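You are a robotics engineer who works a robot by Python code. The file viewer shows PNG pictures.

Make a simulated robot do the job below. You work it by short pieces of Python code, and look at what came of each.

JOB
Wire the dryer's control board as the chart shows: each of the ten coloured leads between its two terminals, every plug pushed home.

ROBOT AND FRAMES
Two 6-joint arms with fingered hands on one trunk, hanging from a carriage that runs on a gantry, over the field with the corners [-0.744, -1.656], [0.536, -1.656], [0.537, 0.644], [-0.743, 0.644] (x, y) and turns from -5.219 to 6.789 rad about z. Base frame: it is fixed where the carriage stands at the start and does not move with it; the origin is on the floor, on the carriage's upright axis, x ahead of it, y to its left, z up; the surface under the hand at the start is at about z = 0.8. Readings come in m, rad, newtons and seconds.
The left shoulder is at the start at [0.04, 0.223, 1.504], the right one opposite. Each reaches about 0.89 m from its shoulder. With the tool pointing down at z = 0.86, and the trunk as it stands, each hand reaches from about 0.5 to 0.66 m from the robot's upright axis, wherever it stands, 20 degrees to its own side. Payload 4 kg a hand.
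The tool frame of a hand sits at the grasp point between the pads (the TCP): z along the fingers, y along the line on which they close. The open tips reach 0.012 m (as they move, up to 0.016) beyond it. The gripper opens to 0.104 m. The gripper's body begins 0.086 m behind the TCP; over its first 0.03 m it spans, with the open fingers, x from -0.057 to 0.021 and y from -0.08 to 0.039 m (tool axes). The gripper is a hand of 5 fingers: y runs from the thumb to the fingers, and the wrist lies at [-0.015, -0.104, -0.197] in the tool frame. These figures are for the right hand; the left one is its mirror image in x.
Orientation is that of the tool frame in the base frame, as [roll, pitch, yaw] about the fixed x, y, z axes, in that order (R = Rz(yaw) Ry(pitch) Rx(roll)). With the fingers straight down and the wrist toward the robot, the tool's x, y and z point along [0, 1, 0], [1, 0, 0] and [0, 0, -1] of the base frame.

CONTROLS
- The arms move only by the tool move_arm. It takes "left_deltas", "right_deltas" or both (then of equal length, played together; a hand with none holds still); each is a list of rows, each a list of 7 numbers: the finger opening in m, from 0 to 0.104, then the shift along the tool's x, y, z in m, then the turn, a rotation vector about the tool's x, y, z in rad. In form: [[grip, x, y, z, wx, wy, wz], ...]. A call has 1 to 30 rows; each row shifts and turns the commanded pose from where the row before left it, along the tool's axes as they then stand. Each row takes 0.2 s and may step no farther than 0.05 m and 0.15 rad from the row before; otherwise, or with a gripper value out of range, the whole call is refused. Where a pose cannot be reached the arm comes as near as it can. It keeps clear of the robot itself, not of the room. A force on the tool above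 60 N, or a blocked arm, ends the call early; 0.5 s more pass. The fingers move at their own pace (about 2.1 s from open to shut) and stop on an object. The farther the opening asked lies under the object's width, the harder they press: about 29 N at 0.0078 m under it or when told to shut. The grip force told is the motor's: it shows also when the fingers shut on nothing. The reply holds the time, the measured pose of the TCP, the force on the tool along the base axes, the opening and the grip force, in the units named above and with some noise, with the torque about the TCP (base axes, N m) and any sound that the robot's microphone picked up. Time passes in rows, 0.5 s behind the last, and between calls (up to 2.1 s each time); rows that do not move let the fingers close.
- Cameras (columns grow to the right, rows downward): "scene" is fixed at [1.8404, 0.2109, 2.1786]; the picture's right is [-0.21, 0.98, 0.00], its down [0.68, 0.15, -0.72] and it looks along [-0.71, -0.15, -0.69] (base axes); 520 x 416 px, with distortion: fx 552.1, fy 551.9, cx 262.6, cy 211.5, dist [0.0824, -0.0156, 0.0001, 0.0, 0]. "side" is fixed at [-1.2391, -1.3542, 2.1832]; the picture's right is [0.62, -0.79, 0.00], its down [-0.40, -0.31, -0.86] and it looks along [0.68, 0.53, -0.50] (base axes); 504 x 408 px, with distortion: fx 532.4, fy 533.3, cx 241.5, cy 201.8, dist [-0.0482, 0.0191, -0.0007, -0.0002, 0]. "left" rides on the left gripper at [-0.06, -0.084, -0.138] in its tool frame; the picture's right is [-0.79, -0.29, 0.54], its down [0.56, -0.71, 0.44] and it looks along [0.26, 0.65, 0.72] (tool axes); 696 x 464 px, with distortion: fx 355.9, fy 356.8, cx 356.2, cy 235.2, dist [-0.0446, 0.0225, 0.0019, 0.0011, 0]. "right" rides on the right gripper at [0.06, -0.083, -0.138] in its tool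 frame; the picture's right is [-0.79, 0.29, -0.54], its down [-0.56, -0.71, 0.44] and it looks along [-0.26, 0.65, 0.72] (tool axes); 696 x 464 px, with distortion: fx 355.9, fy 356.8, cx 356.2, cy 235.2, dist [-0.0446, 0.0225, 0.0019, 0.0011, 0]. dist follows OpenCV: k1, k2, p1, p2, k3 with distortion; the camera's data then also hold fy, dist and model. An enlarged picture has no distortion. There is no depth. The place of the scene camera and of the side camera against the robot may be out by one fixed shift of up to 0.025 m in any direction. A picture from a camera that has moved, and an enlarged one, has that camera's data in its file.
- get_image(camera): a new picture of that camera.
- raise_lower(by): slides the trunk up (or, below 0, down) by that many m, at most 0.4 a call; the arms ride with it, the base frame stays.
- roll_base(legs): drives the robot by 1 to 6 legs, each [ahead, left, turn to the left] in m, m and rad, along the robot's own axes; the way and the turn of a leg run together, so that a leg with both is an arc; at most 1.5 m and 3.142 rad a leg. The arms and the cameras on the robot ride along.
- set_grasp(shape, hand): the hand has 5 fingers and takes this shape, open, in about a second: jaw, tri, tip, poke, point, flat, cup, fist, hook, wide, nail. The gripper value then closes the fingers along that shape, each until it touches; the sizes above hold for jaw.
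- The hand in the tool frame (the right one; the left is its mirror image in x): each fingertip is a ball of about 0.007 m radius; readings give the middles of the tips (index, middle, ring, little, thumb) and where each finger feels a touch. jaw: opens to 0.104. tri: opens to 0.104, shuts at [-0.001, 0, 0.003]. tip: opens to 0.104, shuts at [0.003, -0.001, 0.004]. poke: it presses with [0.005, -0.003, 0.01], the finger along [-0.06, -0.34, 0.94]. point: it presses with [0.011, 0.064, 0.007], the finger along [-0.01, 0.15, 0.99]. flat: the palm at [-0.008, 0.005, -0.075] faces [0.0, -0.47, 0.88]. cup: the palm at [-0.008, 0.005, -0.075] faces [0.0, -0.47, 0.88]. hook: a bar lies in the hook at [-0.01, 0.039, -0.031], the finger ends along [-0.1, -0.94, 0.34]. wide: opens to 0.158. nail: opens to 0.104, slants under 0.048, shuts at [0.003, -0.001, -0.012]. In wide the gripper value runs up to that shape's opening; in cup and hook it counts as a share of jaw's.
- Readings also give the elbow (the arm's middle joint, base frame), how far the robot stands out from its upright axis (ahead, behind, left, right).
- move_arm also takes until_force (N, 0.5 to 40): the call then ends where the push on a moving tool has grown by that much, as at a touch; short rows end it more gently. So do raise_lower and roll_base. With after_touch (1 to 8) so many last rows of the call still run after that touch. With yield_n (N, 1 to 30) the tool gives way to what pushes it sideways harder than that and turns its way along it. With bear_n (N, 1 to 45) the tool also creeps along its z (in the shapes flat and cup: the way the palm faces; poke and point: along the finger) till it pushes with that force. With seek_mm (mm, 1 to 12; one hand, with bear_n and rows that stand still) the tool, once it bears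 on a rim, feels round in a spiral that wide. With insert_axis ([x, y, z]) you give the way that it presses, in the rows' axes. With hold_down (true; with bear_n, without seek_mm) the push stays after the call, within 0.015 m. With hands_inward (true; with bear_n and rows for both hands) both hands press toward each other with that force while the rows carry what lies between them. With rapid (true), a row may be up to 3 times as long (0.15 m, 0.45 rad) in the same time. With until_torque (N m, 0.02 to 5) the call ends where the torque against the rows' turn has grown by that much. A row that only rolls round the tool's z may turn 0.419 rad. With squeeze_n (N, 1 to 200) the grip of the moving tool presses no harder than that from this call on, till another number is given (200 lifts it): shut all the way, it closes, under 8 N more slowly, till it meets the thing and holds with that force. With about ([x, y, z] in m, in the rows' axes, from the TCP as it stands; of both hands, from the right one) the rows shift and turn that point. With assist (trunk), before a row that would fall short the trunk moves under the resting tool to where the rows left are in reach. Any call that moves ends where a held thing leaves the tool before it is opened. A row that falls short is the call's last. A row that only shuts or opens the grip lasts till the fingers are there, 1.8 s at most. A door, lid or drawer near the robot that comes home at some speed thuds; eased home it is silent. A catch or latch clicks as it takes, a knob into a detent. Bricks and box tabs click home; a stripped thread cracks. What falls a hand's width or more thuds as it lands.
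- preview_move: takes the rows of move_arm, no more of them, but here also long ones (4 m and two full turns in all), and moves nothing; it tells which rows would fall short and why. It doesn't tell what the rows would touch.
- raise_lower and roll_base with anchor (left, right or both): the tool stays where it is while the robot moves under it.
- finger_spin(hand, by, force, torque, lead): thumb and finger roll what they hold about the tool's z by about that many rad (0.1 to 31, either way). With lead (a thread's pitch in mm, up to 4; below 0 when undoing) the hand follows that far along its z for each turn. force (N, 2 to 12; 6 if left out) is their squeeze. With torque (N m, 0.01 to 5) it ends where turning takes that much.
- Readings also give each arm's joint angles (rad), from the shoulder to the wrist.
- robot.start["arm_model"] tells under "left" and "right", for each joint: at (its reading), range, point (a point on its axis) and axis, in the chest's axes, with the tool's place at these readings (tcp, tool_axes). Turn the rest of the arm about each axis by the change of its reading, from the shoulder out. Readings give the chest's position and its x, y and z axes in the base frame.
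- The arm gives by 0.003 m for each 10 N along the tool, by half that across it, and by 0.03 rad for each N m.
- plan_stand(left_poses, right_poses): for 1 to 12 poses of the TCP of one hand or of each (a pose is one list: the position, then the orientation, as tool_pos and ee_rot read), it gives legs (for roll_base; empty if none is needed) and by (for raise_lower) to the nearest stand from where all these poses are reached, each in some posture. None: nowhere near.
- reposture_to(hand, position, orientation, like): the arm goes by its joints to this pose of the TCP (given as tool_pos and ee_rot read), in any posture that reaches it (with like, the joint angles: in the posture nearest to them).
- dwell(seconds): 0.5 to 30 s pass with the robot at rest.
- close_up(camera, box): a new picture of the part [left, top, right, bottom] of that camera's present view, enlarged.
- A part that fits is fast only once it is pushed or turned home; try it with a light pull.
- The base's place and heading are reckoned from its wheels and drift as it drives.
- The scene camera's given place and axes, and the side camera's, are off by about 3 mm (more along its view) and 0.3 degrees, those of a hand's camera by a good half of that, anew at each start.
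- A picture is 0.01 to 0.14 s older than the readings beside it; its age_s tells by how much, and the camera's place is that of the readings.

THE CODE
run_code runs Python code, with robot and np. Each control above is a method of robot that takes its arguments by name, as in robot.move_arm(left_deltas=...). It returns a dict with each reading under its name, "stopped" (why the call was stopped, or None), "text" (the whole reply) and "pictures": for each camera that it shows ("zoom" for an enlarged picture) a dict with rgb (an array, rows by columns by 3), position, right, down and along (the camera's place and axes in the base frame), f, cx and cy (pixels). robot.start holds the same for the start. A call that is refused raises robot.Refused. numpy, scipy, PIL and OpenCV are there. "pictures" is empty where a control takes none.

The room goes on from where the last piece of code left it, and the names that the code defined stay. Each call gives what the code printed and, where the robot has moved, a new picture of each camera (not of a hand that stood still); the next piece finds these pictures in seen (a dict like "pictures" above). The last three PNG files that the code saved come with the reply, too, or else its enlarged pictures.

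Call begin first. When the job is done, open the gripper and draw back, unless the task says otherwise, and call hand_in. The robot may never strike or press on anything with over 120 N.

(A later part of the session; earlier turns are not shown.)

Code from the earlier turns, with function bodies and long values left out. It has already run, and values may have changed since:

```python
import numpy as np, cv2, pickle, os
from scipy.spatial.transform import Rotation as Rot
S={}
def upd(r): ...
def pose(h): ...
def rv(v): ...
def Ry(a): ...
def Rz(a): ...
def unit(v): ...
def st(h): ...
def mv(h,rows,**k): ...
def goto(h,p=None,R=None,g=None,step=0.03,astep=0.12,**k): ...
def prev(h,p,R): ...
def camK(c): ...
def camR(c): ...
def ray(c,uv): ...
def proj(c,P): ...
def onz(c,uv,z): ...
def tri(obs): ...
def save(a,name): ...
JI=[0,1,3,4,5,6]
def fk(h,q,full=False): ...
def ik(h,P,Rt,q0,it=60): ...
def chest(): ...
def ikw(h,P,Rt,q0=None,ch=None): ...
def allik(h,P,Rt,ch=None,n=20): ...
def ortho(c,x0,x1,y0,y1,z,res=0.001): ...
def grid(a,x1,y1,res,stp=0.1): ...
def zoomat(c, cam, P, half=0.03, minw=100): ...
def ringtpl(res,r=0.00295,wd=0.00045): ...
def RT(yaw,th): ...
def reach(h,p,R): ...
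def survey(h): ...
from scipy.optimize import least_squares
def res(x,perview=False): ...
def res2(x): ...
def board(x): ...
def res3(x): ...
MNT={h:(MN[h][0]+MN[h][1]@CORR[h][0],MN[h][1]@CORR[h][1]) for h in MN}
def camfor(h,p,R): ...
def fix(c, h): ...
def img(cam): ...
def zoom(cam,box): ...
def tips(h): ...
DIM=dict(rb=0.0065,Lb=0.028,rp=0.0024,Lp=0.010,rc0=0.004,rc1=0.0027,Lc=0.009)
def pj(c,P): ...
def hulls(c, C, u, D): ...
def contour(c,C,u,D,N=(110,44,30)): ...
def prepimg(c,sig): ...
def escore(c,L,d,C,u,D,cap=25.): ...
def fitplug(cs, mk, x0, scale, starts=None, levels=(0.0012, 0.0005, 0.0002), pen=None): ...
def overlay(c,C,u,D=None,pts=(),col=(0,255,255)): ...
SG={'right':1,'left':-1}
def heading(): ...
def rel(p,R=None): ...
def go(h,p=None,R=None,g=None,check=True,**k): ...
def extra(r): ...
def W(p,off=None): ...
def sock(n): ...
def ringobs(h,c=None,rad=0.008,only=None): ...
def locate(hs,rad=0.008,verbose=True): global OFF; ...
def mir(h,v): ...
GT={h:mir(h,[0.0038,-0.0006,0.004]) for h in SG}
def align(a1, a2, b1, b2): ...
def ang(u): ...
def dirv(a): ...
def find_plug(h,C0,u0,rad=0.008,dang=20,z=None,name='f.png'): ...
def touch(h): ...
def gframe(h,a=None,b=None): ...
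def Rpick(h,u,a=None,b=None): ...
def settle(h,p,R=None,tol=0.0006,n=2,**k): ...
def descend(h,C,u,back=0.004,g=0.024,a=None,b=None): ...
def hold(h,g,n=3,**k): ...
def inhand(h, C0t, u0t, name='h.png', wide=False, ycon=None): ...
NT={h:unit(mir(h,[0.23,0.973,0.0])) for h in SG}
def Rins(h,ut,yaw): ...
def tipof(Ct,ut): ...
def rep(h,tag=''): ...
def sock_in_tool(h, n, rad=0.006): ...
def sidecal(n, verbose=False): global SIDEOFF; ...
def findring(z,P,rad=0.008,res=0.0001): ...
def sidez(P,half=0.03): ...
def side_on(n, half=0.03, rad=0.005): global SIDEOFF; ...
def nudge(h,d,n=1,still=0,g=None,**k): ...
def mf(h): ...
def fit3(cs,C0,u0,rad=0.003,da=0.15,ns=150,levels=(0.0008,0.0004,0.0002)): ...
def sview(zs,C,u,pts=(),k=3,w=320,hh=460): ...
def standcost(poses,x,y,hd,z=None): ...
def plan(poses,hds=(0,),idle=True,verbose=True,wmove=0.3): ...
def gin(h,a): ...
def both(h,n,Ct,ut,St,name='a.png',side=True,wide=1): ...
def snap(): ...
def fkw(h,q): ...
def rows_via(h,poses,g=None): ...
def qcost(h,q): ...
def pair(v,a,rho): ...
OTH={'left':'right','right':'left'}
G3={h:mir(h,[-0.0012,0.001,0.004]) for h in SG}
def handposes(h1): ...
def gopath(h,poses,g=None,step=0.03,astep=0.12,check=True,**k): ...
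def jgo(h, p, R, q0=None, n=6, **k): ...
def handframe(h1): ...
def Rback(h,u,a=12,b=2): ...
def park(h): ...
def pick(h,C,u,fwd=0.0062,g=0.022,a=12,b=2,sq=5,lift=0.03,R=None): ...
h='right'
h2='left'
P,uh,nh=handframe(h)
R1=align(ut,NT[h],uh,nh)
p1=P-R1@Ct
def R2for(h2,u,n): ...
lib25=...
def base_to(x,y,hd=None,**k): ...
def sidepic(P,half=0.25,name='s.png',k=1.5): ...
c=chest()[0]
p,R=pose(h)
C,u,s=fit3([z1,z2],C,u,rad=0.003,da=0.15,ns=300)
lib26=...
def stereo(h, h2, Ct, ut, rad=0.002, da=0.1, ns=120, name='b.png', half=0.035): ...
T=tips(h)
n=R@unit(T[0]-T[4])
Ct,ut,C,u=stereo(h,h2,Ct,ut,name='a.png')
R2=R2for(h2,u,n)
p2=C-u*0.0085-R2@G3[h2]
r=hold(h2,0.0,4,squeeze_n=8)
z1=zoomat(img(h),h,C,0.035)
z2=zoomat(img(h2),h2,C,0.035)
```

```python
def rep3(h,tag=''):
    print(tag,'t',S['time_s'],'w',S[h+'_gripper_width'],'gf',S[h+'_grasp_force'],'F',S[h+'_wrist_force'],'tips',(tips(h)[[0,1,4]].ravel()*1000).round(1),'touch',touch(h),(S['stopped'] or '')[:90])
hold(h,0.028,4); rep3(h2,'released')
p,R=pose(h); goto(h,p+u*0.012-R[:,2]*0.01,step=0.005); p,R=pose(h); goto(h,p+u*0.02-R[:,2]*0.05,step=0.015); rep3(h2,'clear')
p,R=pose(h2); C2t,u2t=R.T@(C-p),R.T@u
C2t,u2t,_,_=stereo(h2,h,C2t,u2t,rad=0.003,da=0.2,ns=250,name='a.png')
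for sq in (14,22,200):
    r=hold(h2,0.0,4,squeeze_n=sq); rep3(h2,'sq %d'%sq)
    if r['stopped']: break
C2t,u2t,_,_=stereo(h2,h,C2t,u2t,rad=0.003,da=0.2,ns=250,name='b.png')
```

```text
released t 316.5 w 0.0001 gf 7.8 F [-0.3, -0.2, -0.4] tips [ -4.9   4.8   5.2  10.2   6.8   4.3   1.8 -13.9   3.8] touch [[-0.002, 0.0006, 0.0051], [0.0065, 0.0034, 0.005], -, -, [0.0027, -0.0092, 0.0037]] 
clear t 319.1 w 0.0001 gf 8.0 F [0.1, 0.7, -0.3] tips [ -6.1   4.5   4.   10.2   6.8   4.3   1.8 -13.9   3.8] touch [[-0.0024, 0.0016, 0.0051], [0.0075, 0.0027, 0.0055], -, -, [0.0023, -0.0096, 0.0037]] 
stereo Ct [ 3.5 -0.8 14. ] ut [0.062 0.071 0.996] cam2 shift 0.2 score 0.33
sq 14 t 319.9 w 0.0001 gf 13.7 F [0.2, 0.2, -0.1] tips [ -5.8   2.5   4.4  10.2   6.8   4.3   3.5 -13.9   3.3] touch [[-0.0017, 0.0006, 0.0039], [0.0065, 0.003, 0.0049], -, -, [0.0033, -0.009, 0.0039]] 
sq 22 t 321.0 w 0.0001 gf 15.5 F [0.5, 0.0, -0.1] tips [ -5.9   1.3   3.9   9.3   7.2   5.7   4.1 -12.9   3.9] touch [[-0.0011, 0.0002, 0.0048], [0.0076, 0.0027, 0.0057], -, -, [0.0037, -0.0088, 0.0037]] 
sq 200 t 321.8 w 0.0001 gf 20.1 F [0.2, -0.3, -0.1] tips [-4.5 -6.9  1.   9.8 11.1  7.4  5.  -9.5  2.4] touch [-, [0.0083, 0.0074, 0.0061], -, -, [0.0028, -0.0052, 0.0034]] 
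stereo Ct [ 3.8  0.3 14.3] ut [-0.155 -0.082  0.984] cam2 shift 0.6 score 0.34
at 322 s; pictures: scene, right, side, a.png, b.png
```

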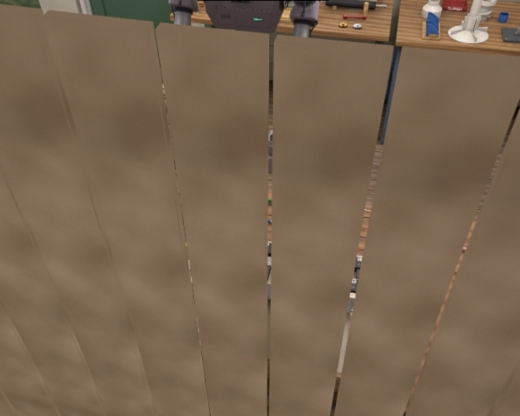

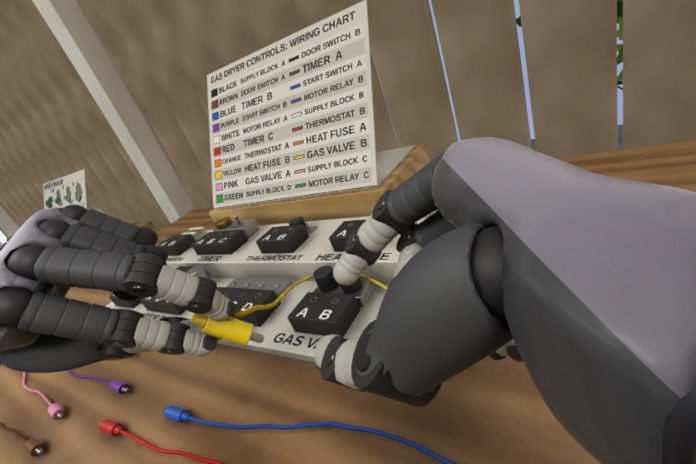

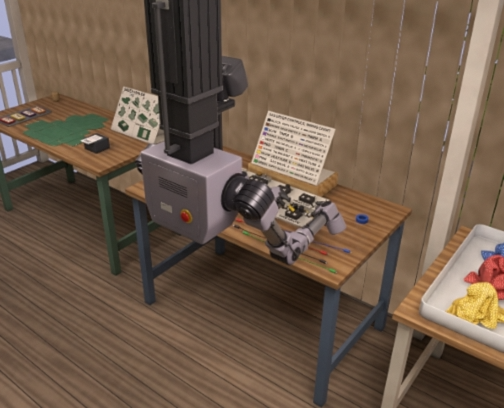

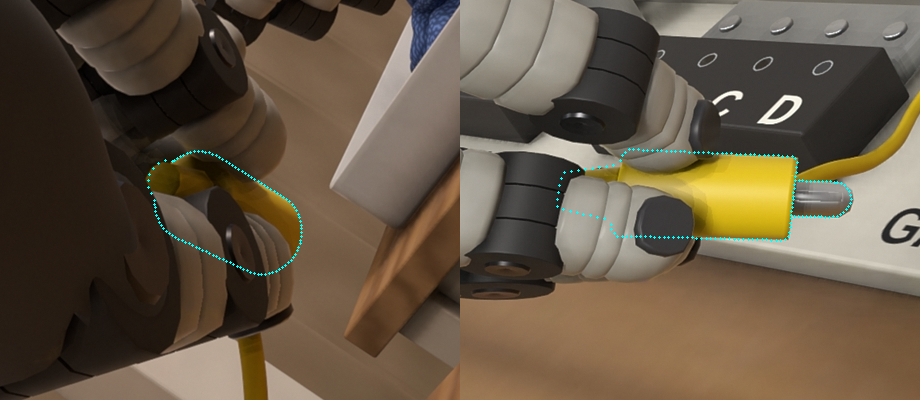

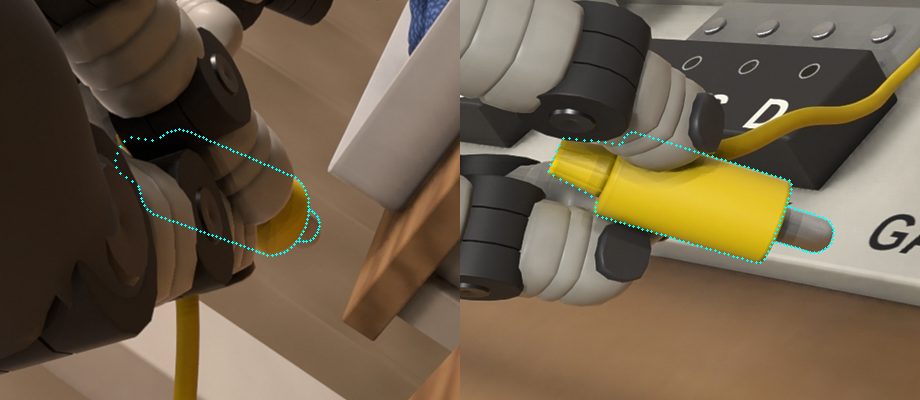

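```python
hold(h2,0.0,4,squeeze_n=10); rep3(h2,'sq10')
C2t,u2t,C,u=stereo(h2,h,C2t,u2t,rad=0.002,da=0.1,name=None)
p,R=pose(h); p2_,R2=pose(h2)
nn=R2@mir(h2,[-1,0,0]); ut=unit([-0.93,0.25,-0.27]); R1=align(ut,NT[h],u,nn)
p1=C+u*0.0075-R1@GT[h]; dn=unit(np.cross(u,nn)); dn*=np.sign(dn@R1[:,2])
go(h,p1-dn*0.03+u*0.004,R1,g=0.026,step=0.01); goto(h,p1-dn*0.01+u*0.002,R1,step=0.005); settle(h,p1-dn*0.01+u*0.002,R1,n=3)
r=goto(h,p1,R1,step=0.002,until_force=1.5); rep(h,'in'); print(R1.T@(pose(h)[0]-p1)*1000)
hold(h,0.0,4,squeeze_n=5); rep(h,'shut'); rep3(h2)
z1=zoomat(img(h),h,C,0.035); z2=zoomat(img(h2),h2,C,0.035)
save(np.hstack([overlay(z1,C,u)[30:430,120:580],overlay(z2,C,u)[30:430,120:580]]),'b.png')
```

```text
sq10 t 322.7 w 0.0001 gf 7.3 F [0.0, -0.2, -0.3] tips [ -4.9  -6.    0.6  10.   12.1   6.9   3.6 -10.6   3.3] touch [-, [0.008, 0.0079, 0.0054], -, -, -] 
stereo Ct [ 3.6  1.2 15. ] ut [-0.125 -0.155  0.98 ] cam2 shift 0.4 score 0.34
in t 329.1 w 0.0247 gf 0.0 F [-0.3, 0.2, -0.8] tips [  6.8  19.8   5.3   0.  -20.4   2.5] touch None 
[-1.7101 -0.4721  0.4507]
shut t 331.0 w 0.0107 gf 4.8 F [-1.0, 0.1, 0.0] tips [  6.7  12.3   3.8   0.1 -11.    3.1] touch [[0.0054, 0.0065, 0.0041], -, -, -, [0.0008, -0.0056, 0.0032]] 
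 t 331.0 w 0.0001 gf 6.8 F [0.5, -1.4, -0.1] tips [ -5.   -5.    1.3  10.   12.1   6.9   3.6 -10.6   3.3] touch [[-0.0005, -0.0022, 0.0029], [0.0084, 0.0078, 0.0054], -, -, -]
at 331 s; pictures: scene, right, side, b.png
```

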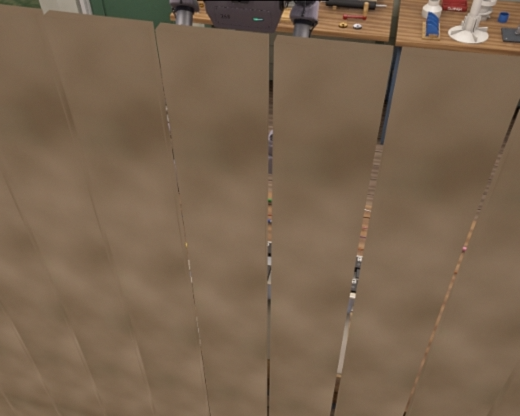

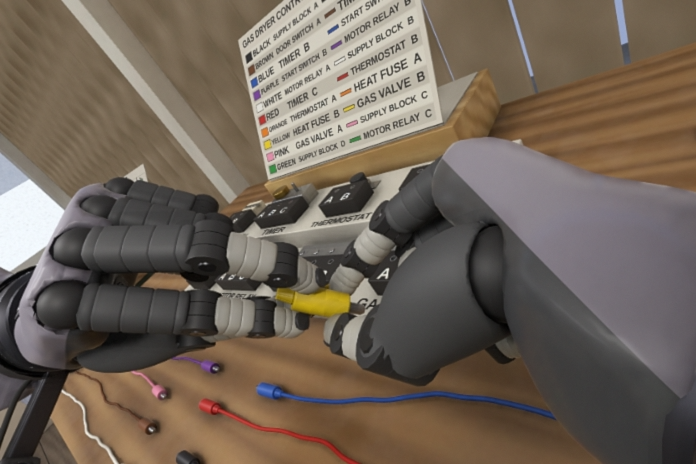

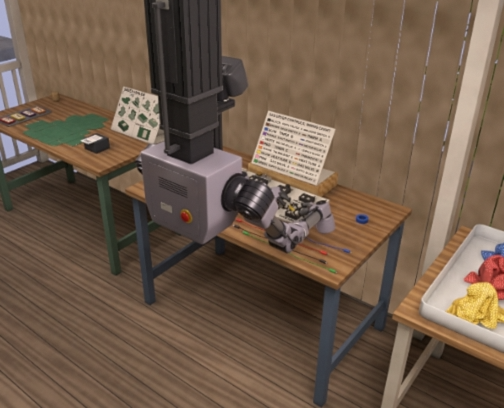

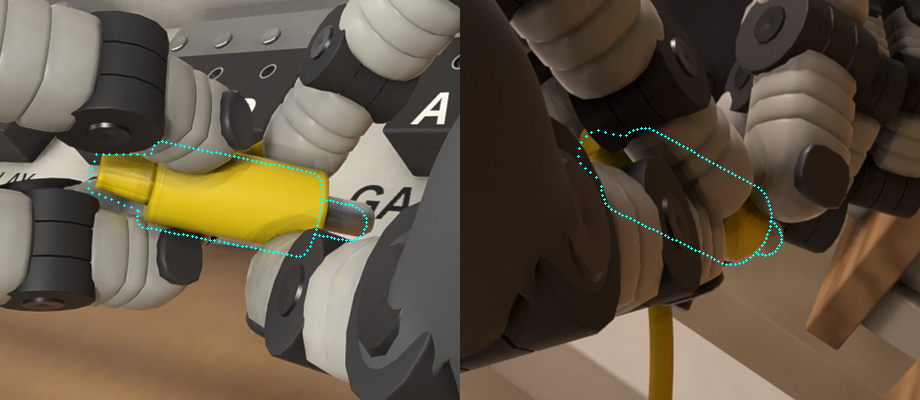

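```python
lib27=r'''
G3={h:mir(h,[-0.0005,-0.0012,0.004]) for h in SG}
def rep3(h,tag=''):
    print(tag,'t',S['time_s'],'w',S[h+'_gripper_width'],'gf',S[h+'_grasp_force'],'F',S[h+'_wrist_force'],'tips',(tips(h)[[0,1,4]].ravel()*1000).round(1),'touch',touch(h),(S['stopped'] or '')[:90])
def R2for(h2,u,n):
    return align([0,0,1],mir(h2,[-1,0,0]),u,n)
def take(h,Ct,ut,sq=10,s2=0.008):
    # the other hand stands about 25 mm behind the plug, open
    h2=OTH[h]
    Ct,ut,C,u=stereo(h,h2,Ct,ut,rad=0.003,da=0.15,ns=250,name='a.png')
    p,R=pose(h); T=tips(h); n=R@unit(T[0]-T[4]); ahead=(p+R@(T[0]+T[4])/2-C)@u
    s2=float(np.clip(0.0135-ahead,0.0065,0.009)); print('pinch ahead %.1f, take behind %.1f'%(ahead*1000,s2*1000))
    R2=R2for(h2,u,n); p2=C-u*s2-R2@G3[h2]
    goto(h2,p2-u*0.008,R2,step=0.004); settle(h2,p2-u*0.008,R2,n=3)
    r=goto(h2,p2,R2,step=0.002,until_force=1.5); e=R2.T@(pose(h2)[0]-p2); print('in',(e*1000).round(1),touch(h2))
    if np.linalg.norm(e)>0.003: raise RuntimeError('taker is off')
    r=hold(h2,0.0,4,squeeze_n=8); rep3(h2,'shut')
    return Ct,ut,C,u
def letgo(h,C,u,sq=10):
    h2=OTH[h]
    hold(h,0.028,4)
    p,R=pose(h); goto(h,p+u*0.012-R[:,2]*0.01,step=0.005); p,R=pose(h); goto(h,p+u*0.02-R[:,2]*0.05,step=0.015)
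    r=hold(h2,0.0,4,squeeze_n=sq); rep3(h2,'held')
    p,R=pose(h2)
    C2t,u2t,_,_=stereo(h2,h,R.T@(C-p),R.T@u,rad=0.003,da=0.2,ns=250,name='b.png')
    return C2t,u2t
'''
open('lib27.py','w').write(lib27); exec(lib27)
hold(h2,0.026,5); p2,R2=pose(h2); goto(h2,p2-u*0.025,step=0.005); rep(h)
p,R=pose(h); Ct,ut=R.T@(C-p),R.T@u
Ct,ut,C,u=take(h,Ct,ut)
if touch(h2).count('[')>=4:
    C2t,u2t=letgo(h,C,u)
```

```text
t 334.4 w 0.0108 gf 4.7 F [-0.6, -0.3, 0.2] tips [  6.7  12.3   3.8   0.  -10.1   2.6] touch [[0.0053, 0.0089, 0.0035], -, -, -, [0.0002, -0.0052, 0.0025]] 
stereo Ct [12.9 -2.2  4. ] ut [-0.922  0.287 -0.261] cam2 shift -0.2 score 0.43
pinch ahead 9.9, take behind 6.5
in [ 1.  -0.6 -0.6] None
shut t 341.1 w 0.0017 gf 6.1 F [1.0, 1.8, -0.7] tips [ -5.6  11.8   4.3  10.1   1.5   4.4   0.9 -10.5   2.9] touch [[-0.0034, 0.0061, 0.0032], [0.0038, 0.0006, 0.0045], -, -, [0.0003, -0.0049, 0.0042]] 
held t 346.2 w 0.0 gf 7.1 F [0.5, 0.7, 0.7] tips [-6.7 12.2  4.9  9.4  1.2  4.3  0.7 -9.7  4. ] touch [[-0.004, 0.0085, 0.0042], [0.004, 0.0016, 0.0038], -, -, [0.0005, -0.0056, 0.0038]] 
stereo Ct [-2.3  1.7 11.9] ut [ 0.034 -0.144  0.989] cam2 shift -0.4 score 0.38
at 346 s; pictures: scene, right, left, side, a.png, b.png
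```

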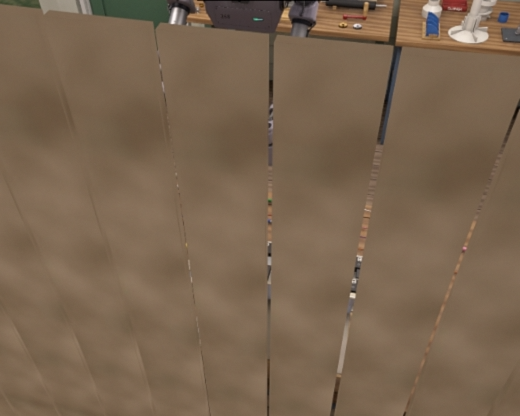

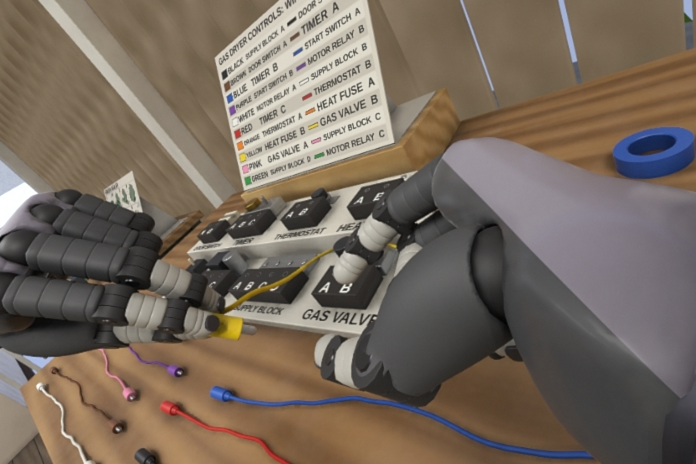

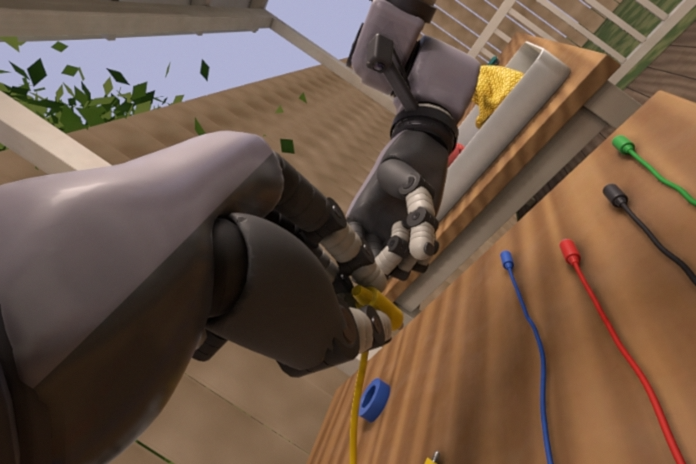

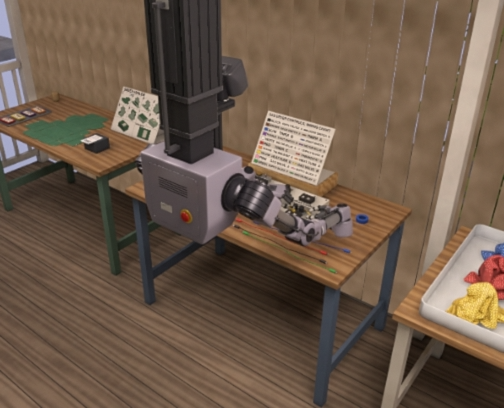

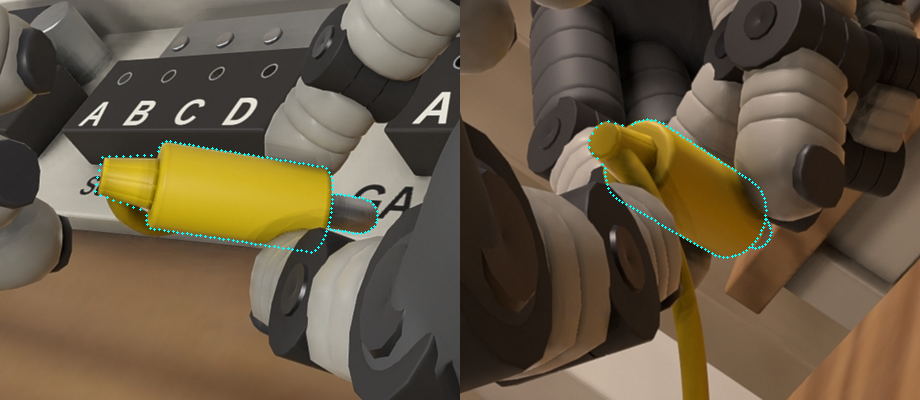

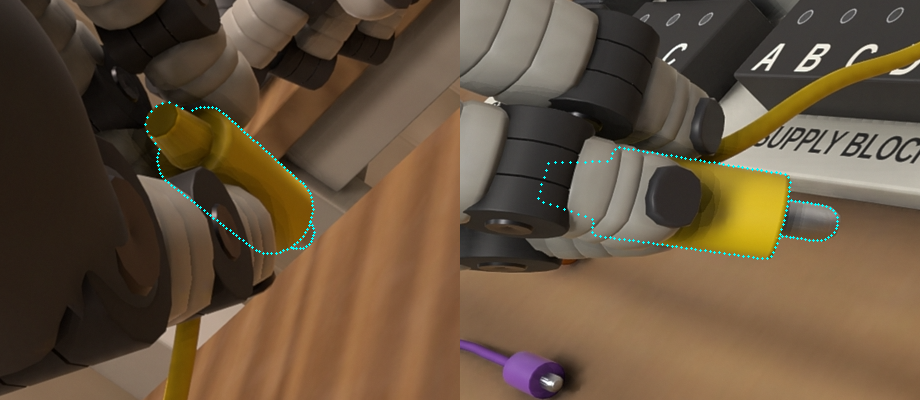

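```python
lib28=r'''
WR=lambda h:mir(h,[-0.015,-0.104,-0.197])
def obspose(ho,target,az,el=27,dist=0.23,roll=0,px=(215,290)):
    # pose of hand ho whose camera sees target from azimuth az (direction of view), in the free part of its picture
    d=np.array([np.cos(np.radians(el))*np.cos(np.radians(az)),np.cos(np.radians(el))*np.sin(np.radians(az)),-np.sin(np.radians(el))])
    x=(px[0]-356)/356*SG[ho]; y=(px[1]-235)/357
    dt=MNT[ho][1]@unit([x,y,1]); up=rv(d*np.radians(roll*SG[ho]))@np.array([0,0,1.])
    R=align(dt,-MNT[ho][1][:,1],d,up)
    return target-d*dist-R@MNT[ho][0],R
def Rup(h,ut,yaw): return align(ut,[0,1,0],[0,0,-1],dirv(yaw))
'''
open('lib28.py','w').write(lib28); exec(lib28)
T=sock('GasB')
for yaw in (-10,-30):
  for az,roll in [(50,0),(50,-25),(70,0),(70,-25),(70,25),(90,0),(90,25)]:
    po,Ro=obspose('right',T+[0,0,0.01],az,roll=roll); Ri=Rup('left',u2t,yaw)
    ps=[('left',T+[0,0,0.03],Ri),('right',po,Ro)]
    s=plan(ps,verbose=False,wmove=0); c,qs=standcost(ps,*s)
    print(yaw,az,roll,'tcp',(po-T).round(2),'wrist',(po+Ro@WR('right')-T).round(2),'cost %.2f'%c,np.round(s[:2],2),qs[0][JI].round(1),qs[1][JI].round(1))
```

```text
-10 50 0 tcp [ 0.   -0.09  0.03] wrist [-0.13 -0.25  0.11] cost 4.52 [-0.02 -0.34] [ 0.5 -0.2  1.1 -0.1 -0.8 -0.1] [ 0.6 -0.2  0.7  1.3 -0.6 -1.1]
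-10 50 -25 tcp [ 0.01 -0.08  0.05] wrist [-0.11 -0.25  0.13] cost 4.69 [-0.03 -0.33] [ 0.5 -0.2  1.1 -0.1 -0.8 -0.1] [ 0.7 -0.2  0.7  1.3 -0.7 -1.4]
-10 70 0 tcp [ 0.03 -0.08  0.03] wrist [-0.03 -0.28  0.11] cost 4.30 [ 0.08 -0.38] [ 0.2 -0.2  1.6  0.  -1.  -0.2] [ 0.6 -0.2  0.7  1.2 -0.9 -1.1]
-10 70 -25 tcp [ 0.04 -0.07  0.05] wrist [-0.02 -0.27  0.13] cost 4.74 [ 0.07 -0.37] [ 0.2 -0.2  1.5  0.  -1.  -0.2] [ 0.7 -0.2  0.7  1.2 -1.  -1.5]
-10 70 25 tcp [ 0.02 -0.09  0.01] wrist [-0.06 -0.28  0.08] cost 4.25 [ 0.07 -0.37] [ 0.2 -0.2  1.5  0.  -1.  -0.2] [ 0.6 -0.2  0.7  1.2 -0.8 -0.7]
-10 90 0 tcp [ 0.06 -0.07  0.03] wrist [ 0.07 -0.28  0.11] cost 5.59 [ 0.18 -0.4 ] [-0.1 -0.1  1.9  0.1 -1.1 -0.2] [ 0.6 -0.3  0.7  1.2 -1.2 -1.2]
-10 90 25 tcp [ 0.05 -0.08  0.01] wrist [ 0.04 -0.29  0.08] cost 5.06 [ 0.18 -0.4 ] [-0.1 -0.1  1.9  0.1 -1.1 -0.2] [ 0.6 -0.3  0.7  1.1 -1.1 -0.8]
-30 50 0 tcp [ 0.   -0.09  0.03] wrist [-0.13 -0.25  0.11] cost 2.72 [-0.02 -0.31] [ 0.6 -0.2  1.   0.3 -0.9 -0.6] [ 0.6 -0.2  0.7  1.3 -0.6 -1. ]
-30 50 -25 tcp [ 0.01 -0.08  0.05] wrist [-0.11 -0.25  0.13] cost 2.86 [-0.03 -0.31] [ 0.6 -0.2  1.   0.3 -0.9 -0.6] [ 0.7 -0.2  0.7  1.3 -0.7 -1.4]
-30 70 0 tcp [ 0.03 -0.08  0.03] wrist [-0.03 -0.28  0.11] cost 2.41 [ 0.07 -0.34] [ 0.3 -0.1  1.5  0.3 -1.1 -0.6] [ 0.6 -0.2  0.7  1.3 -0.9 -1.1]
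-30 70 -25 tcp [ 0.04 -0.07  0.05] wrist [-0.02 -0.27  0.13] cost 2.74 [ 0.07 -0.34] [ 0.3 -0.1  1.5  0.3 -1.1 -0.6] [ 0.7 -0.2  0.8  1.2 -1.1 -1.5]
-30 70 25 tcp [ 0.02 -0.09  0.01] wrist [-0.06 -0.28  0.08] cost 2.37 [ 0.07 -0.35] [ 0.3 -0.1  1.5  0.3 -1.1 -0.6] [ 0.6 -0.2  0.7  1.2 -0.9 -0.7]
-30 90 0 tcp [ 0.06 -0.07  0.03] wrist [ 0.07 -0.28  0.11] cost 3.26 [ 0.18 -0.36] [-0.  -0.1  1.9  0.3 -1.2 -0.6] [ 0.6 -0.2  0.7  1.2 -1.3 -1.2]
-30 90 25 tcp [ 0.05 -0.08  0.01] wrist [ 0.04 -0.29  0.08] cost 2.87 [ 0.17 -0.36] [-0.  -0.1  1.9  0.3 -1.2 -0.6] [ 0.6 -0.2  0.7  1.2 -1.2 -0.8]
at 346 s; pictures: none, as the robot has not moved
```

```python
for yaw in (-15,-35):
  for az,roll,dist,el in [(60,20,0.36,25),(75,20,0.36,25),(75,0,0.36,25),(90,20,0.36,25),(75,20,0.44,25)]:
    po,Ro=obspose('right',T+[0,0,0.01],az,el,dist,roll=roll); Ri=Rup('left',u2t,yaw)
    ps=[('left',T+[0,0,0.03],Ri),('right',po,Ro)]
    s=plan(ps,verbose=False,wmove=0); c,qs=standcost(ps,*s)
    print(yaw,az,roll,dist,'tcp',(po-T).round(2),'wrist',(po+Ro@WR('right')-T).round(2),'cost %.2f'%c,np.round(s[:2],2),qs[0][JI].round(1),qs[1][JI].round(1))
```

```text
-15 60 20 0.36 tcp [-0.05 -0.19  0.06] wrist [-0.16 -0.38  0.13] cost 0.76 [-0.07 -0.38] [ 0.7 -0.1  0.8  0.2 -0.7 -0.3] [ 0.6 -0.1  0.9  1.2 -0.8 -0.5]
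-15 75 20 0.36 tcp [-0.   -0.2   0.06] wrist [-0.06 -0.4   0.13] cost 0.40 [ 0.03 -0.4 ] [ 0.4 -0.1  1.4  0.2 -1.  -0.3] [ 0.6 -0.1  0.8  1.3 -1.1 -0.7]
-15 75 0 0.36 tcp [ 0.01 -0.19  0.08] wrist [-0.04 -0.4   0.15] cost 0.43 [ 0.03 -0.4 ] [ 0.3 -0.1  1.4  0.2 -1.  -0.3] [ 0.7 -0.1  0.8  1.3 -1.1 -1. ]
-15 90 20 0.36 tcp [ 0.05 -0.19  0.06] wrist [ 0.05 -0.41  0.13] cost 0.49 [ 0.13 -0.41] [ 0.  -0.   1.8  0.2 -1.1 -0.3] [ 0.6 -0.1  0.8  1.3 -1.3 -0.7]
-15 75 20 0.44 tcp [-0.02 -0.27  0.1 ] wrist [-0.08 -0.47  0.17] cost 0.09 [ 0.08 -0.43] [ 0.2  0.   1.6  0.3 -1.  -0.3] [ 0.3 -0.   1.5  1.2 -1.2 -0.4]
-35 60 20 0.36 tcp [-0.05 -0.19  0.06] wrist [-0.16 -0.38  0.13] cost 0.30 [-0.03 -0.35] [ 0.6 -0.1  1.   0.5 -1.  -0.7] [ 0.4 -0.   1.2  1.2 -0.9 -0.4]
-35 75 20 0.36 tcp [-0.   -0.2   0.06] wrist [-0.06 -0.4   0.13] cost 0.13 [ 0.09 -0.37] [ 0.2 -0.   1.6  0.5 -1.2 -0.6] [ 0.3 -0.   1.3  1.2 -1.1 -0.5]
-35 75 0 0.36 tcp [ 0.01 -0.19  0.08] wrist [-0.04 -0.4   0.15] cost 0.14 [ 0.1  -0.37] [ 0.2 -0.   1.6  0.5 -1.2 -0.6] [ 0.4 -0.   1.3  1.3 -1.2 -0.8]
-35 90 20 0.36 tcp [ 0.05 -0.19  0.06] wrist [ 0.05 -0.41  0.13] cost 0.18 [ 0.19 -0.38] [-0.  -0.   1.9  0.5 -1.2 -0.6] [ 0.4 -0.   1.2  1.3 -1.4 -0.6]
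-35 75 20 0.44 tcp [-0.02 -0.27  0.1 ] wrist [-0.08 -0.47  0.17] cost 0.10 [ 0.09 -0.43] [ 0.2  0.1  1.6  0.6 -1.2 -0.6] [ 0.3 -0.   1.5  1.2 -1.2 -0.4]
at 346 s; pictures: none, as the robot has not moved
```

```python
lib29=r'''
def slerp(R0,R1,t): return R0@rv(Rot.from_matrix(R0.T@R1).as_rotvec()*t)
def carry(h,p1,R1,stand,seg=0.11,via=None,step=0.02,astep=0.09):
    # base and arm by turns, so that the tool keeps near the line in the room
    c0,C0=chest(); h0=heading(); p0,R0=pose(h); x,y,hd=stand
    n=max(1,int(np.ceil(max(np.hypot(x-c0[0],y-c0[1])/seg,abs(hd-h0)/12))))
    c1=np.array([x,y,c0[2]]); C1=Rz(hd)
    a0,A0=C0.T@(p0-c0),C0.T@R0; a1,A1=C1.T@(np.array(p1)-c1),C1.T@R1
    for i in range(1,n+1):
        t=i/n
        if i<n: go(h,*rel(a0+(a1-a0)*t,slerp(A0,A1,t)),step=step,astep=astep)
        else: go(h,*rel(a1,A1),step=step,astep=astep)
        base_to(c0[0]+(x-c0[0])*t,c0[1]+(y-c0[1])*t,h0+(hd-h0)*t)
    go(h,p1,R1,step=step,astep=astep)
def boardcam(h,rad=0.005,only=None,c=None):
    # correction of camera h against the board: returns a function that mends a picture of this pose
    ob=ringobs(h,rad=rad,only=only,c=c)
    if not ob: return (lambda z:z),0
    o=np.array(ob[0][1]['position'])
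    def X(x,m): return rv(x[3:]).T@(sock(m)+x[:3]-o)
    def f(x):
        out=[]
        for m,z,Q,s in ob:
            d=unit(Q-o); e=X(x,m); out+=list((e-d*(e@d))/0.00008)
        return np.r_[out,x[:2]/0.0015,x[2]/0.0007,x[3:]/0.002]
    x=least_squares(f,np.zeros(6),x_scale=0.001,loss='soft_l1').x
    def mend(z):
        z=dict(z); Rc=rv(x[3:])@camR(z); z.update(position=np.array(z['position'])-x[:3],right=Rc[:,0],down=Rc[:,1],along=Rc[:,2]); return z
    return mend,len(ob)
def look2(h,n,Ct,ut,rad=0.0015,da=0.06,ns=60,name='a.png',verbose=True):
    # plug in hand h against socket n, by both hand cameras mended against the board
    ho=OTH[h]; p,R=pose(h); C,u=p+R@Ct,R@ut
    m1,n1=boardcam(h); m2,n2=boardcam(ho)
    z1=m1(zoomat(img(h),h,C+[0,0,-0.005],0.03)); z2=m2(zoomat(img(ho),ho,C+[0,0,-0.008],0.03,minw=80))
    Rt=camR(z1)@MNT[h][1].T; pt=z1['position']-Rt@MNT[h][0]
    C,u,s=fit3([z1,z2],pt+Rt@Ct,Rt@ut,rad=rad,da=da,ns=ns,levels=(0.0006,0.0003,0.0002))
    d=sock(n)-tipof(C,u)
    if verbose: print('look rings',n1,n2,'axis',u.round(3),'tip->socket',(d*1000).round(2),'Ct',(Rt.T@(C-pt)*1000).round(1),'score %.2f'%s)
    if name: save(np.hstack([overlay(z,C,u,pts=[sock(n)])[:,120:580] for z in (z1,z2)]),name)
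    return Rt.T@(C-pt),Rt.T@u,d,u
'''
open('lib29.py','w').write(lib29); exec(lib29)
h='left'; ho='right'; Ct,ut=C2t,u2t
po,Ro=obspose(ho,T+[0,0,0.01],75,25,0.42,roll=10); Ri=Rup(h,ut,-20)
pi=T+[0,0,0.045]-Ri@tipof(Ct,ut)
stand=plan([(h,pi,Ri),(ho,po,Ro)],wmove=0)
cs=np.array([stand[0],stand[1],chest()[0][2]])
jgo(ho,*rel(po-cs+[0,0,0.04],Ro),q0=S[ho+'_joint angles'],g=0.02)
carry(h,pi+[0,0,0.04],Ri,stand)
go(ho,po,Ro); go(h,pi,Ri,step=0.01); rep3(h)
locate([ho])
Ct,ut,d,u=look2(h,'GasB',Ct,ut,rad=0.003,da=0.15,ns=200)
sidepic([0.62,-0.25,0.85],0.15)
```

```text
stand [ 0.111  0.079 -0.416  0.   ]
    q [ 0.22  0.01  1.73  0.31 -1.21 -0.34]
    q [ 0.35 -0.01  1.39  1.23 -1.21 -0.58]
 t 359.5 w 0.0 gf 6.5 F [-1.1, -0.3, 0.4] tips [-6.7 12.2  4.9  9.4  1.2  4.3  0.7 -9.7  4. ] touch [[-0.0035, 0.0083, 0.0044], [0.0047, 0.0022, 0.0034], -, -, [-0.0006, -0.0039, 0.0042]] 
locate 13 OFF mm/mrad [-0.0545 -0.1897 -1.027  -0.5572] rms 0.03
look rings 4 13 axis [ 0.003  0.005 -1.   ] tip->socket [  0.94  -0.23 -44.8 ] Ct [-2.7  1.2 11. ] score 0.50
at 360 s; pictures: scene, right, left, side, a.png, s.png
```

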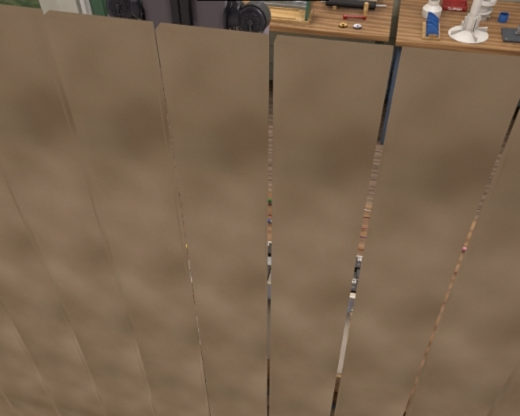

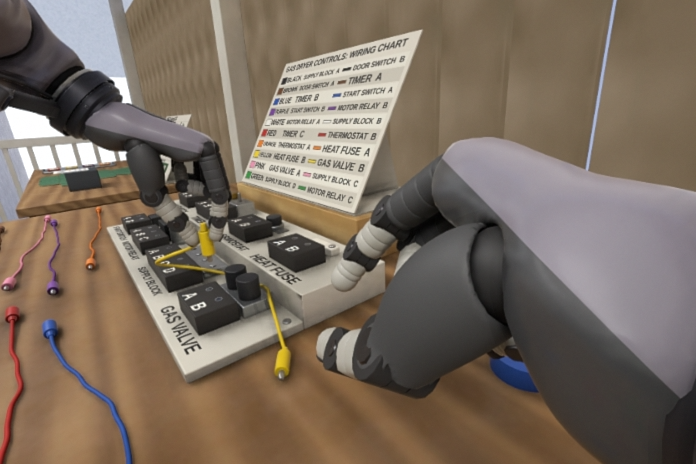

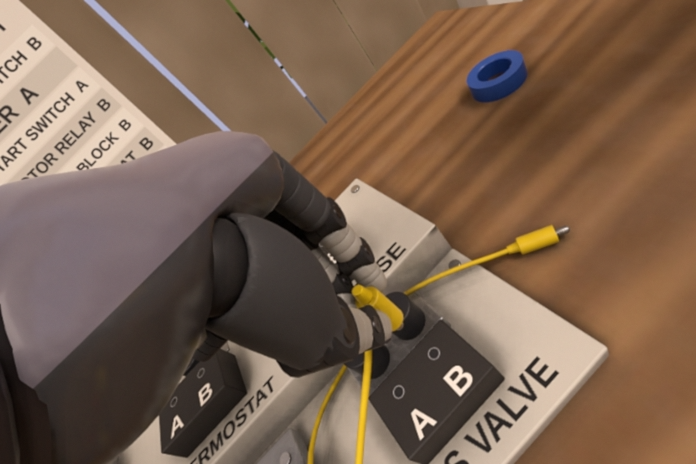

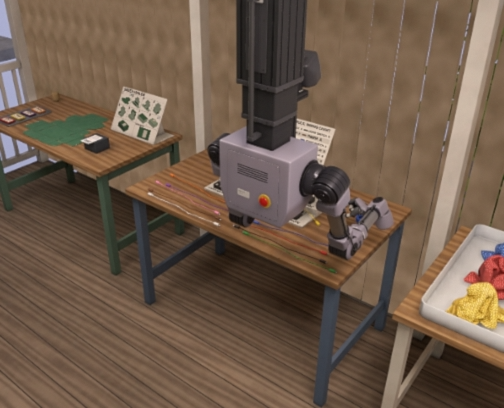

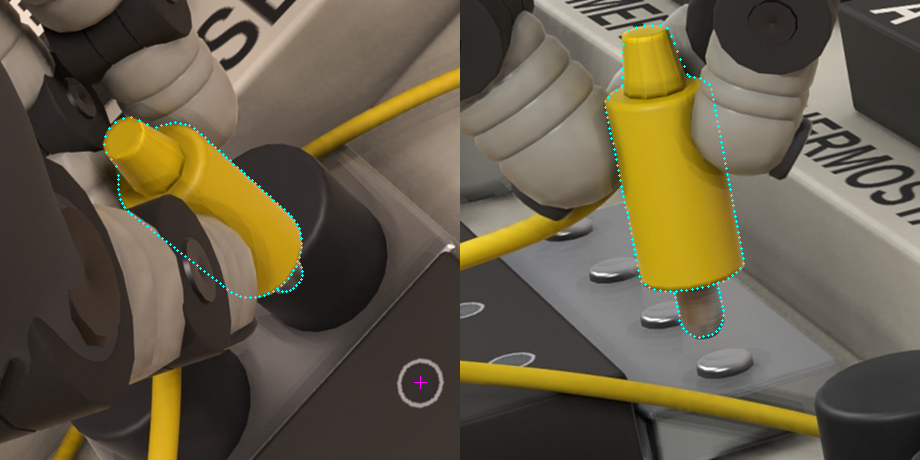

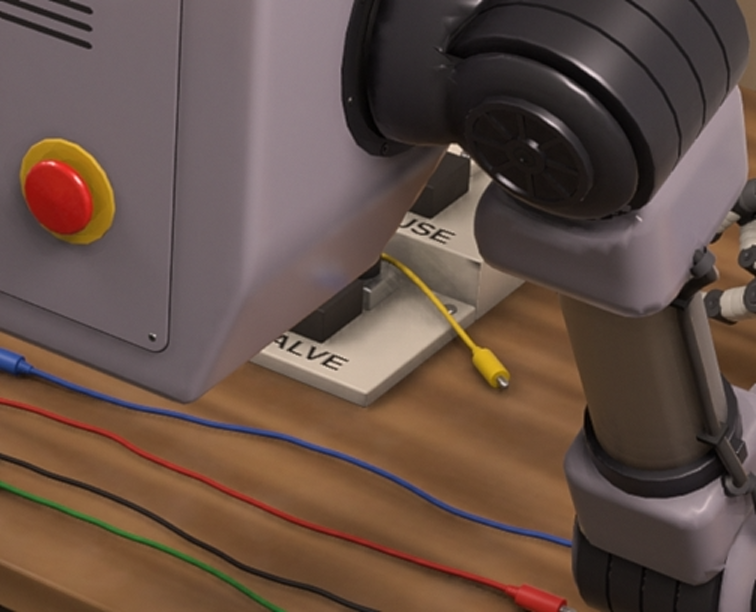

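```python
lib30=r'''
def sounds(r):
    return [l for l in r['text'].split('\n') if any(w in l for w in ('sound','click','thud','heard','crack'))]
def tile(tl,k=4):
    tl=list(tl)
    while len(tl)%k: tl.append(tl[0]*0)
    return np.vstack([np.hstack(tl[i:i+k]) for i in range(0,len(tl),k)])
def pinpic(ho,n,sc=0.55):
    z=zoomat(img(ho),ho,sock(n)+[0,0,0.016],0.024,minw=70); return cv2.resize(z['rgb'][:,150:550],None,fx=sc,fy=sc,interpolation=cv2.INTER_AREA)
'''
open('lib30.py','w').write(lib30); exec(lib30)
nudge(h,d+[0,0,0.006],n=5,still=1)
for i in range(3):
    Ct,ut,d,u=look2(h,'GasB',Ct,ut)
    if np.hypot(*d[:2])<0.0006: break
    nudge(h,[d[0]*0.8,d[1]*0.8,min(0,d[2]+0.003)*0.7],still=1)
nudge(h,[0,0,d[2]+0.001],n=2)
p0=pose(h)[0]; tl=[]
for i in range(16):
    r=nudge(h,[0,0,-0.001],still=3); F=mf(h); print(i,((pose(h)[0]-p0)*1000).round(1),F,S[h+'_grasp_force'],(tips(h)[[0,1,4]].ravel()*1000).round(1),r['stopped'],sounds(r))
    tl.append(pinpic(ho,'GasB'))
    if F[2]>9 or r['stopped'] or np.hypot(*F[:2])>3: break
save(tile(tl),'b.png')
```

```text
look rings 1 7 axis [ 0.006  0.005 -1.   ] tip->socket [ 0.02  0.27 -6.36] Ct [-2.2  2.  12.4] score 0.47
0 [-1.6  0.9 -1.8] [-0.04 -0.38 -0.02] 6.6 [-6.7 12.2  4.9  9.4  1.2  4.3  0.7 -9.7  4. ] None []
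1 [ 0.  -0.9 -2.5] [0.19 0.13 1.28] 7.0 [-6.7 12.2  4.9 10.  -0.6  4.2  0.7 -9.7  4. ] None []
2 [ 0.1 -0.8 -2.8] [-0.44  0.3   1.93] 6.4 [-6.7 12.2  4.9 10.  -0.6  4.2  0.7 -9.7  4. ] None []
3 [-0.2  0.1 -3.4] [-0.27 -0.01  2.43] 10.1 [-6.7 12.2  4.9 10.  -0.6  4.2  1.2 -9.3  2.3] None []
4 [ 0.   0.5 -4. ] [-0.53 -0.14  3.43] 10.1 [-6.7 12.2  4.9 10.  -0.6  4.2  1.2 -9.3  2.3] None []
5 [-0.5  0.5 -4.3] [-0.66  0.01  3.98] 9.9 [-6.7 12.2  4.9 10.  -0.6  4.2  1.2 -9.3  2.3] None []
6 [ 0.3  0.7 -4.6] [-0.46 -0.32  4.6 ] 9.8 [-6.7 12.2  4.9 10.  -0.6  4.2  1.2 -9.3  2.3] None []
7 [ 0.2  0.9 -5. ] [-0.27 -0.22  5.86] 10.0 [-6.7 12.2  4.9 10.  -0.6  4.2  1.2 -9.3  2.3] None []
8 [ 1.2  1.2 -5.4] [-0.89  0.69  7.93] 9.3 [-6.7 12.2  4.9 10.  -0.6  4.2  1.2 -9.3  2.3] None []
9 [ 1.2  1.1 -5.4] [-0.89  0.3   7.66] 9.8 [-6.7 12.2  4.9 10.  -0.6  4.2  1.2 -9.3  2.3] None []
10 [ 0.6  0.7 -7.3] [-1.01  0.61  9.57] 9.8 [-6.7 12.2  4.9 10.  -0.6  4.2  1.2 -9.3  2.3] None []
at 372 s; pictures: scene, left, side, a.png, b.png
```

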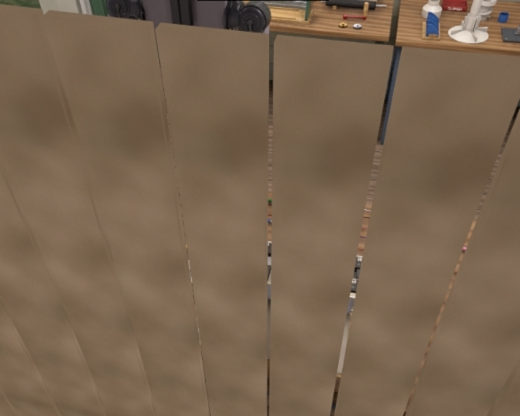

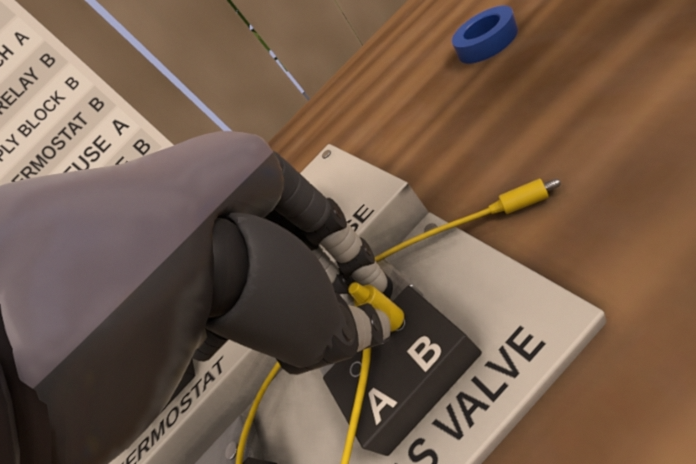

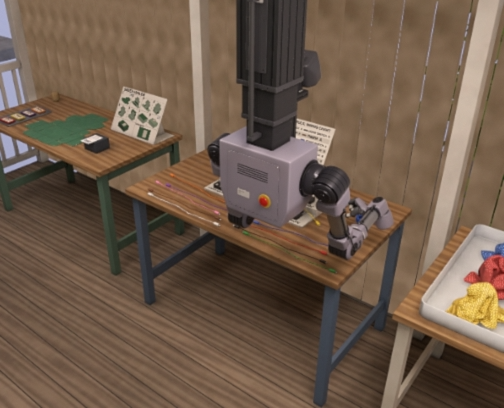

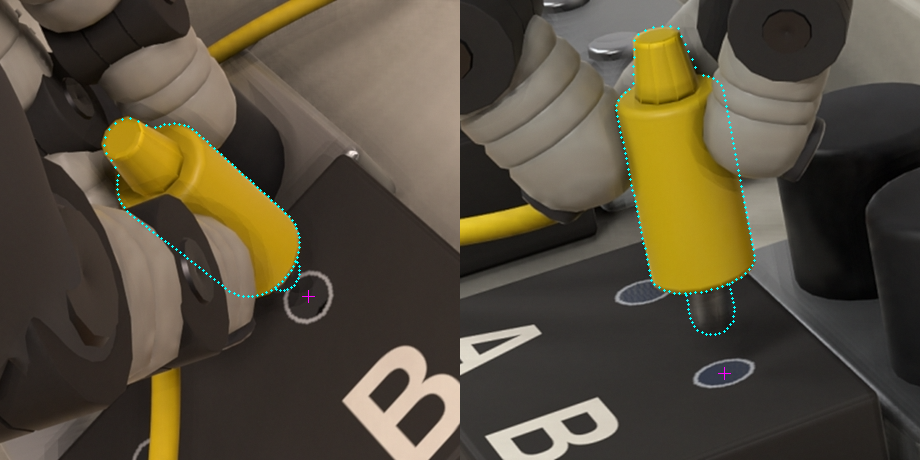

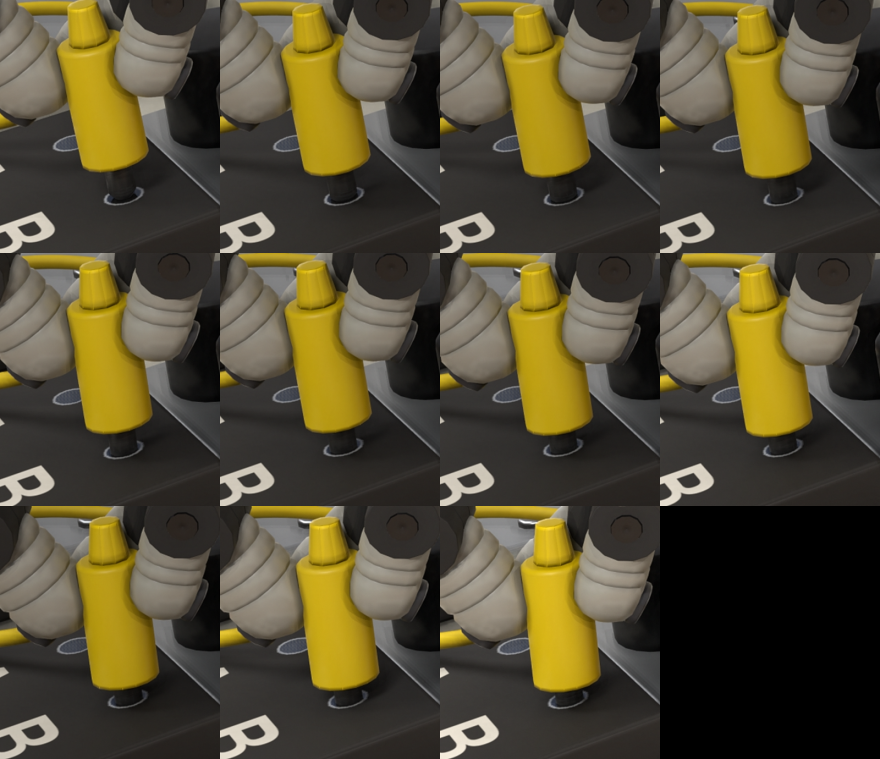

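```python
nudge(h,[-0.0012,0,0],still=1); tl=[]
for i in range(12):
    r=nudge(h,[-0.0001,0,-0.001],still=3); F=mf(h); print(i,((pose(h)[0]-p0)*1000).round(1),F,S[h+'_grasp_force'],(tips(h)[[0,1,4]].ravel()*1000).round(1),r['stopped'],sounds(r))
    tl.append(pinpic(ho,'GasB'))
    if F[2]>20 or r['stopped'] or np.hypot(*F[:2])>4 or sounds(r): break
save(tile(tl),'b.png'); extra(r)
Ct,ut,d,u=look2(h,'GasB',Ct,ut,rad=0.003,da=0.1,ns=150)
```

```text
0 [ 0.   0.8 -7.1] [-0.2   0.65  9.17] 9.8 [-6.7 12.2  4.9 10.  -0.6  4.2  1.2 -9.3  2.3] None []
1 [ 0.8  1.4 -8.6] [-1.18  1.11 10.96] 10.0 [-6.7 12.2  4.9 10.  -0.6  4.2  1.2 -9.3  2.3] None []
2 [ 0.6  1.4 -9.1] [-1.    0.98 11.73] 9.9 [-6.7 12.2  4.9 10.  -0.6  4.2  1.2 -9.3  2.3] None []
3 [ -0.2   0.4 -10.8] [-0.75  0.61  9.12] 9.9 [-6.7 12.2  4.9 10.  -0.6  4.2  1.2 -9.3  2.3] None ['heard: snap']
   | left_mean force: [-0.75, 0.61, 9.12]
   | left_touch: [[-0.0037, 0.008, 0.0039], [0.0039, 0.0032, 0.0024], -, -, [-0.0002, -0.0042, 0.0039]]
   | right_mean force: [-0.11, 0.37, -0.17]
   | heard: snap
look rings 1 5 axis [-0.027 -0.029 -0.999] tip->socket [-0.04  0.31  8.  ] Ct [-2.5  2.2 10.1] score 0.46
at 376 s; pictures: scene, left, side, b.png, a.png
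```

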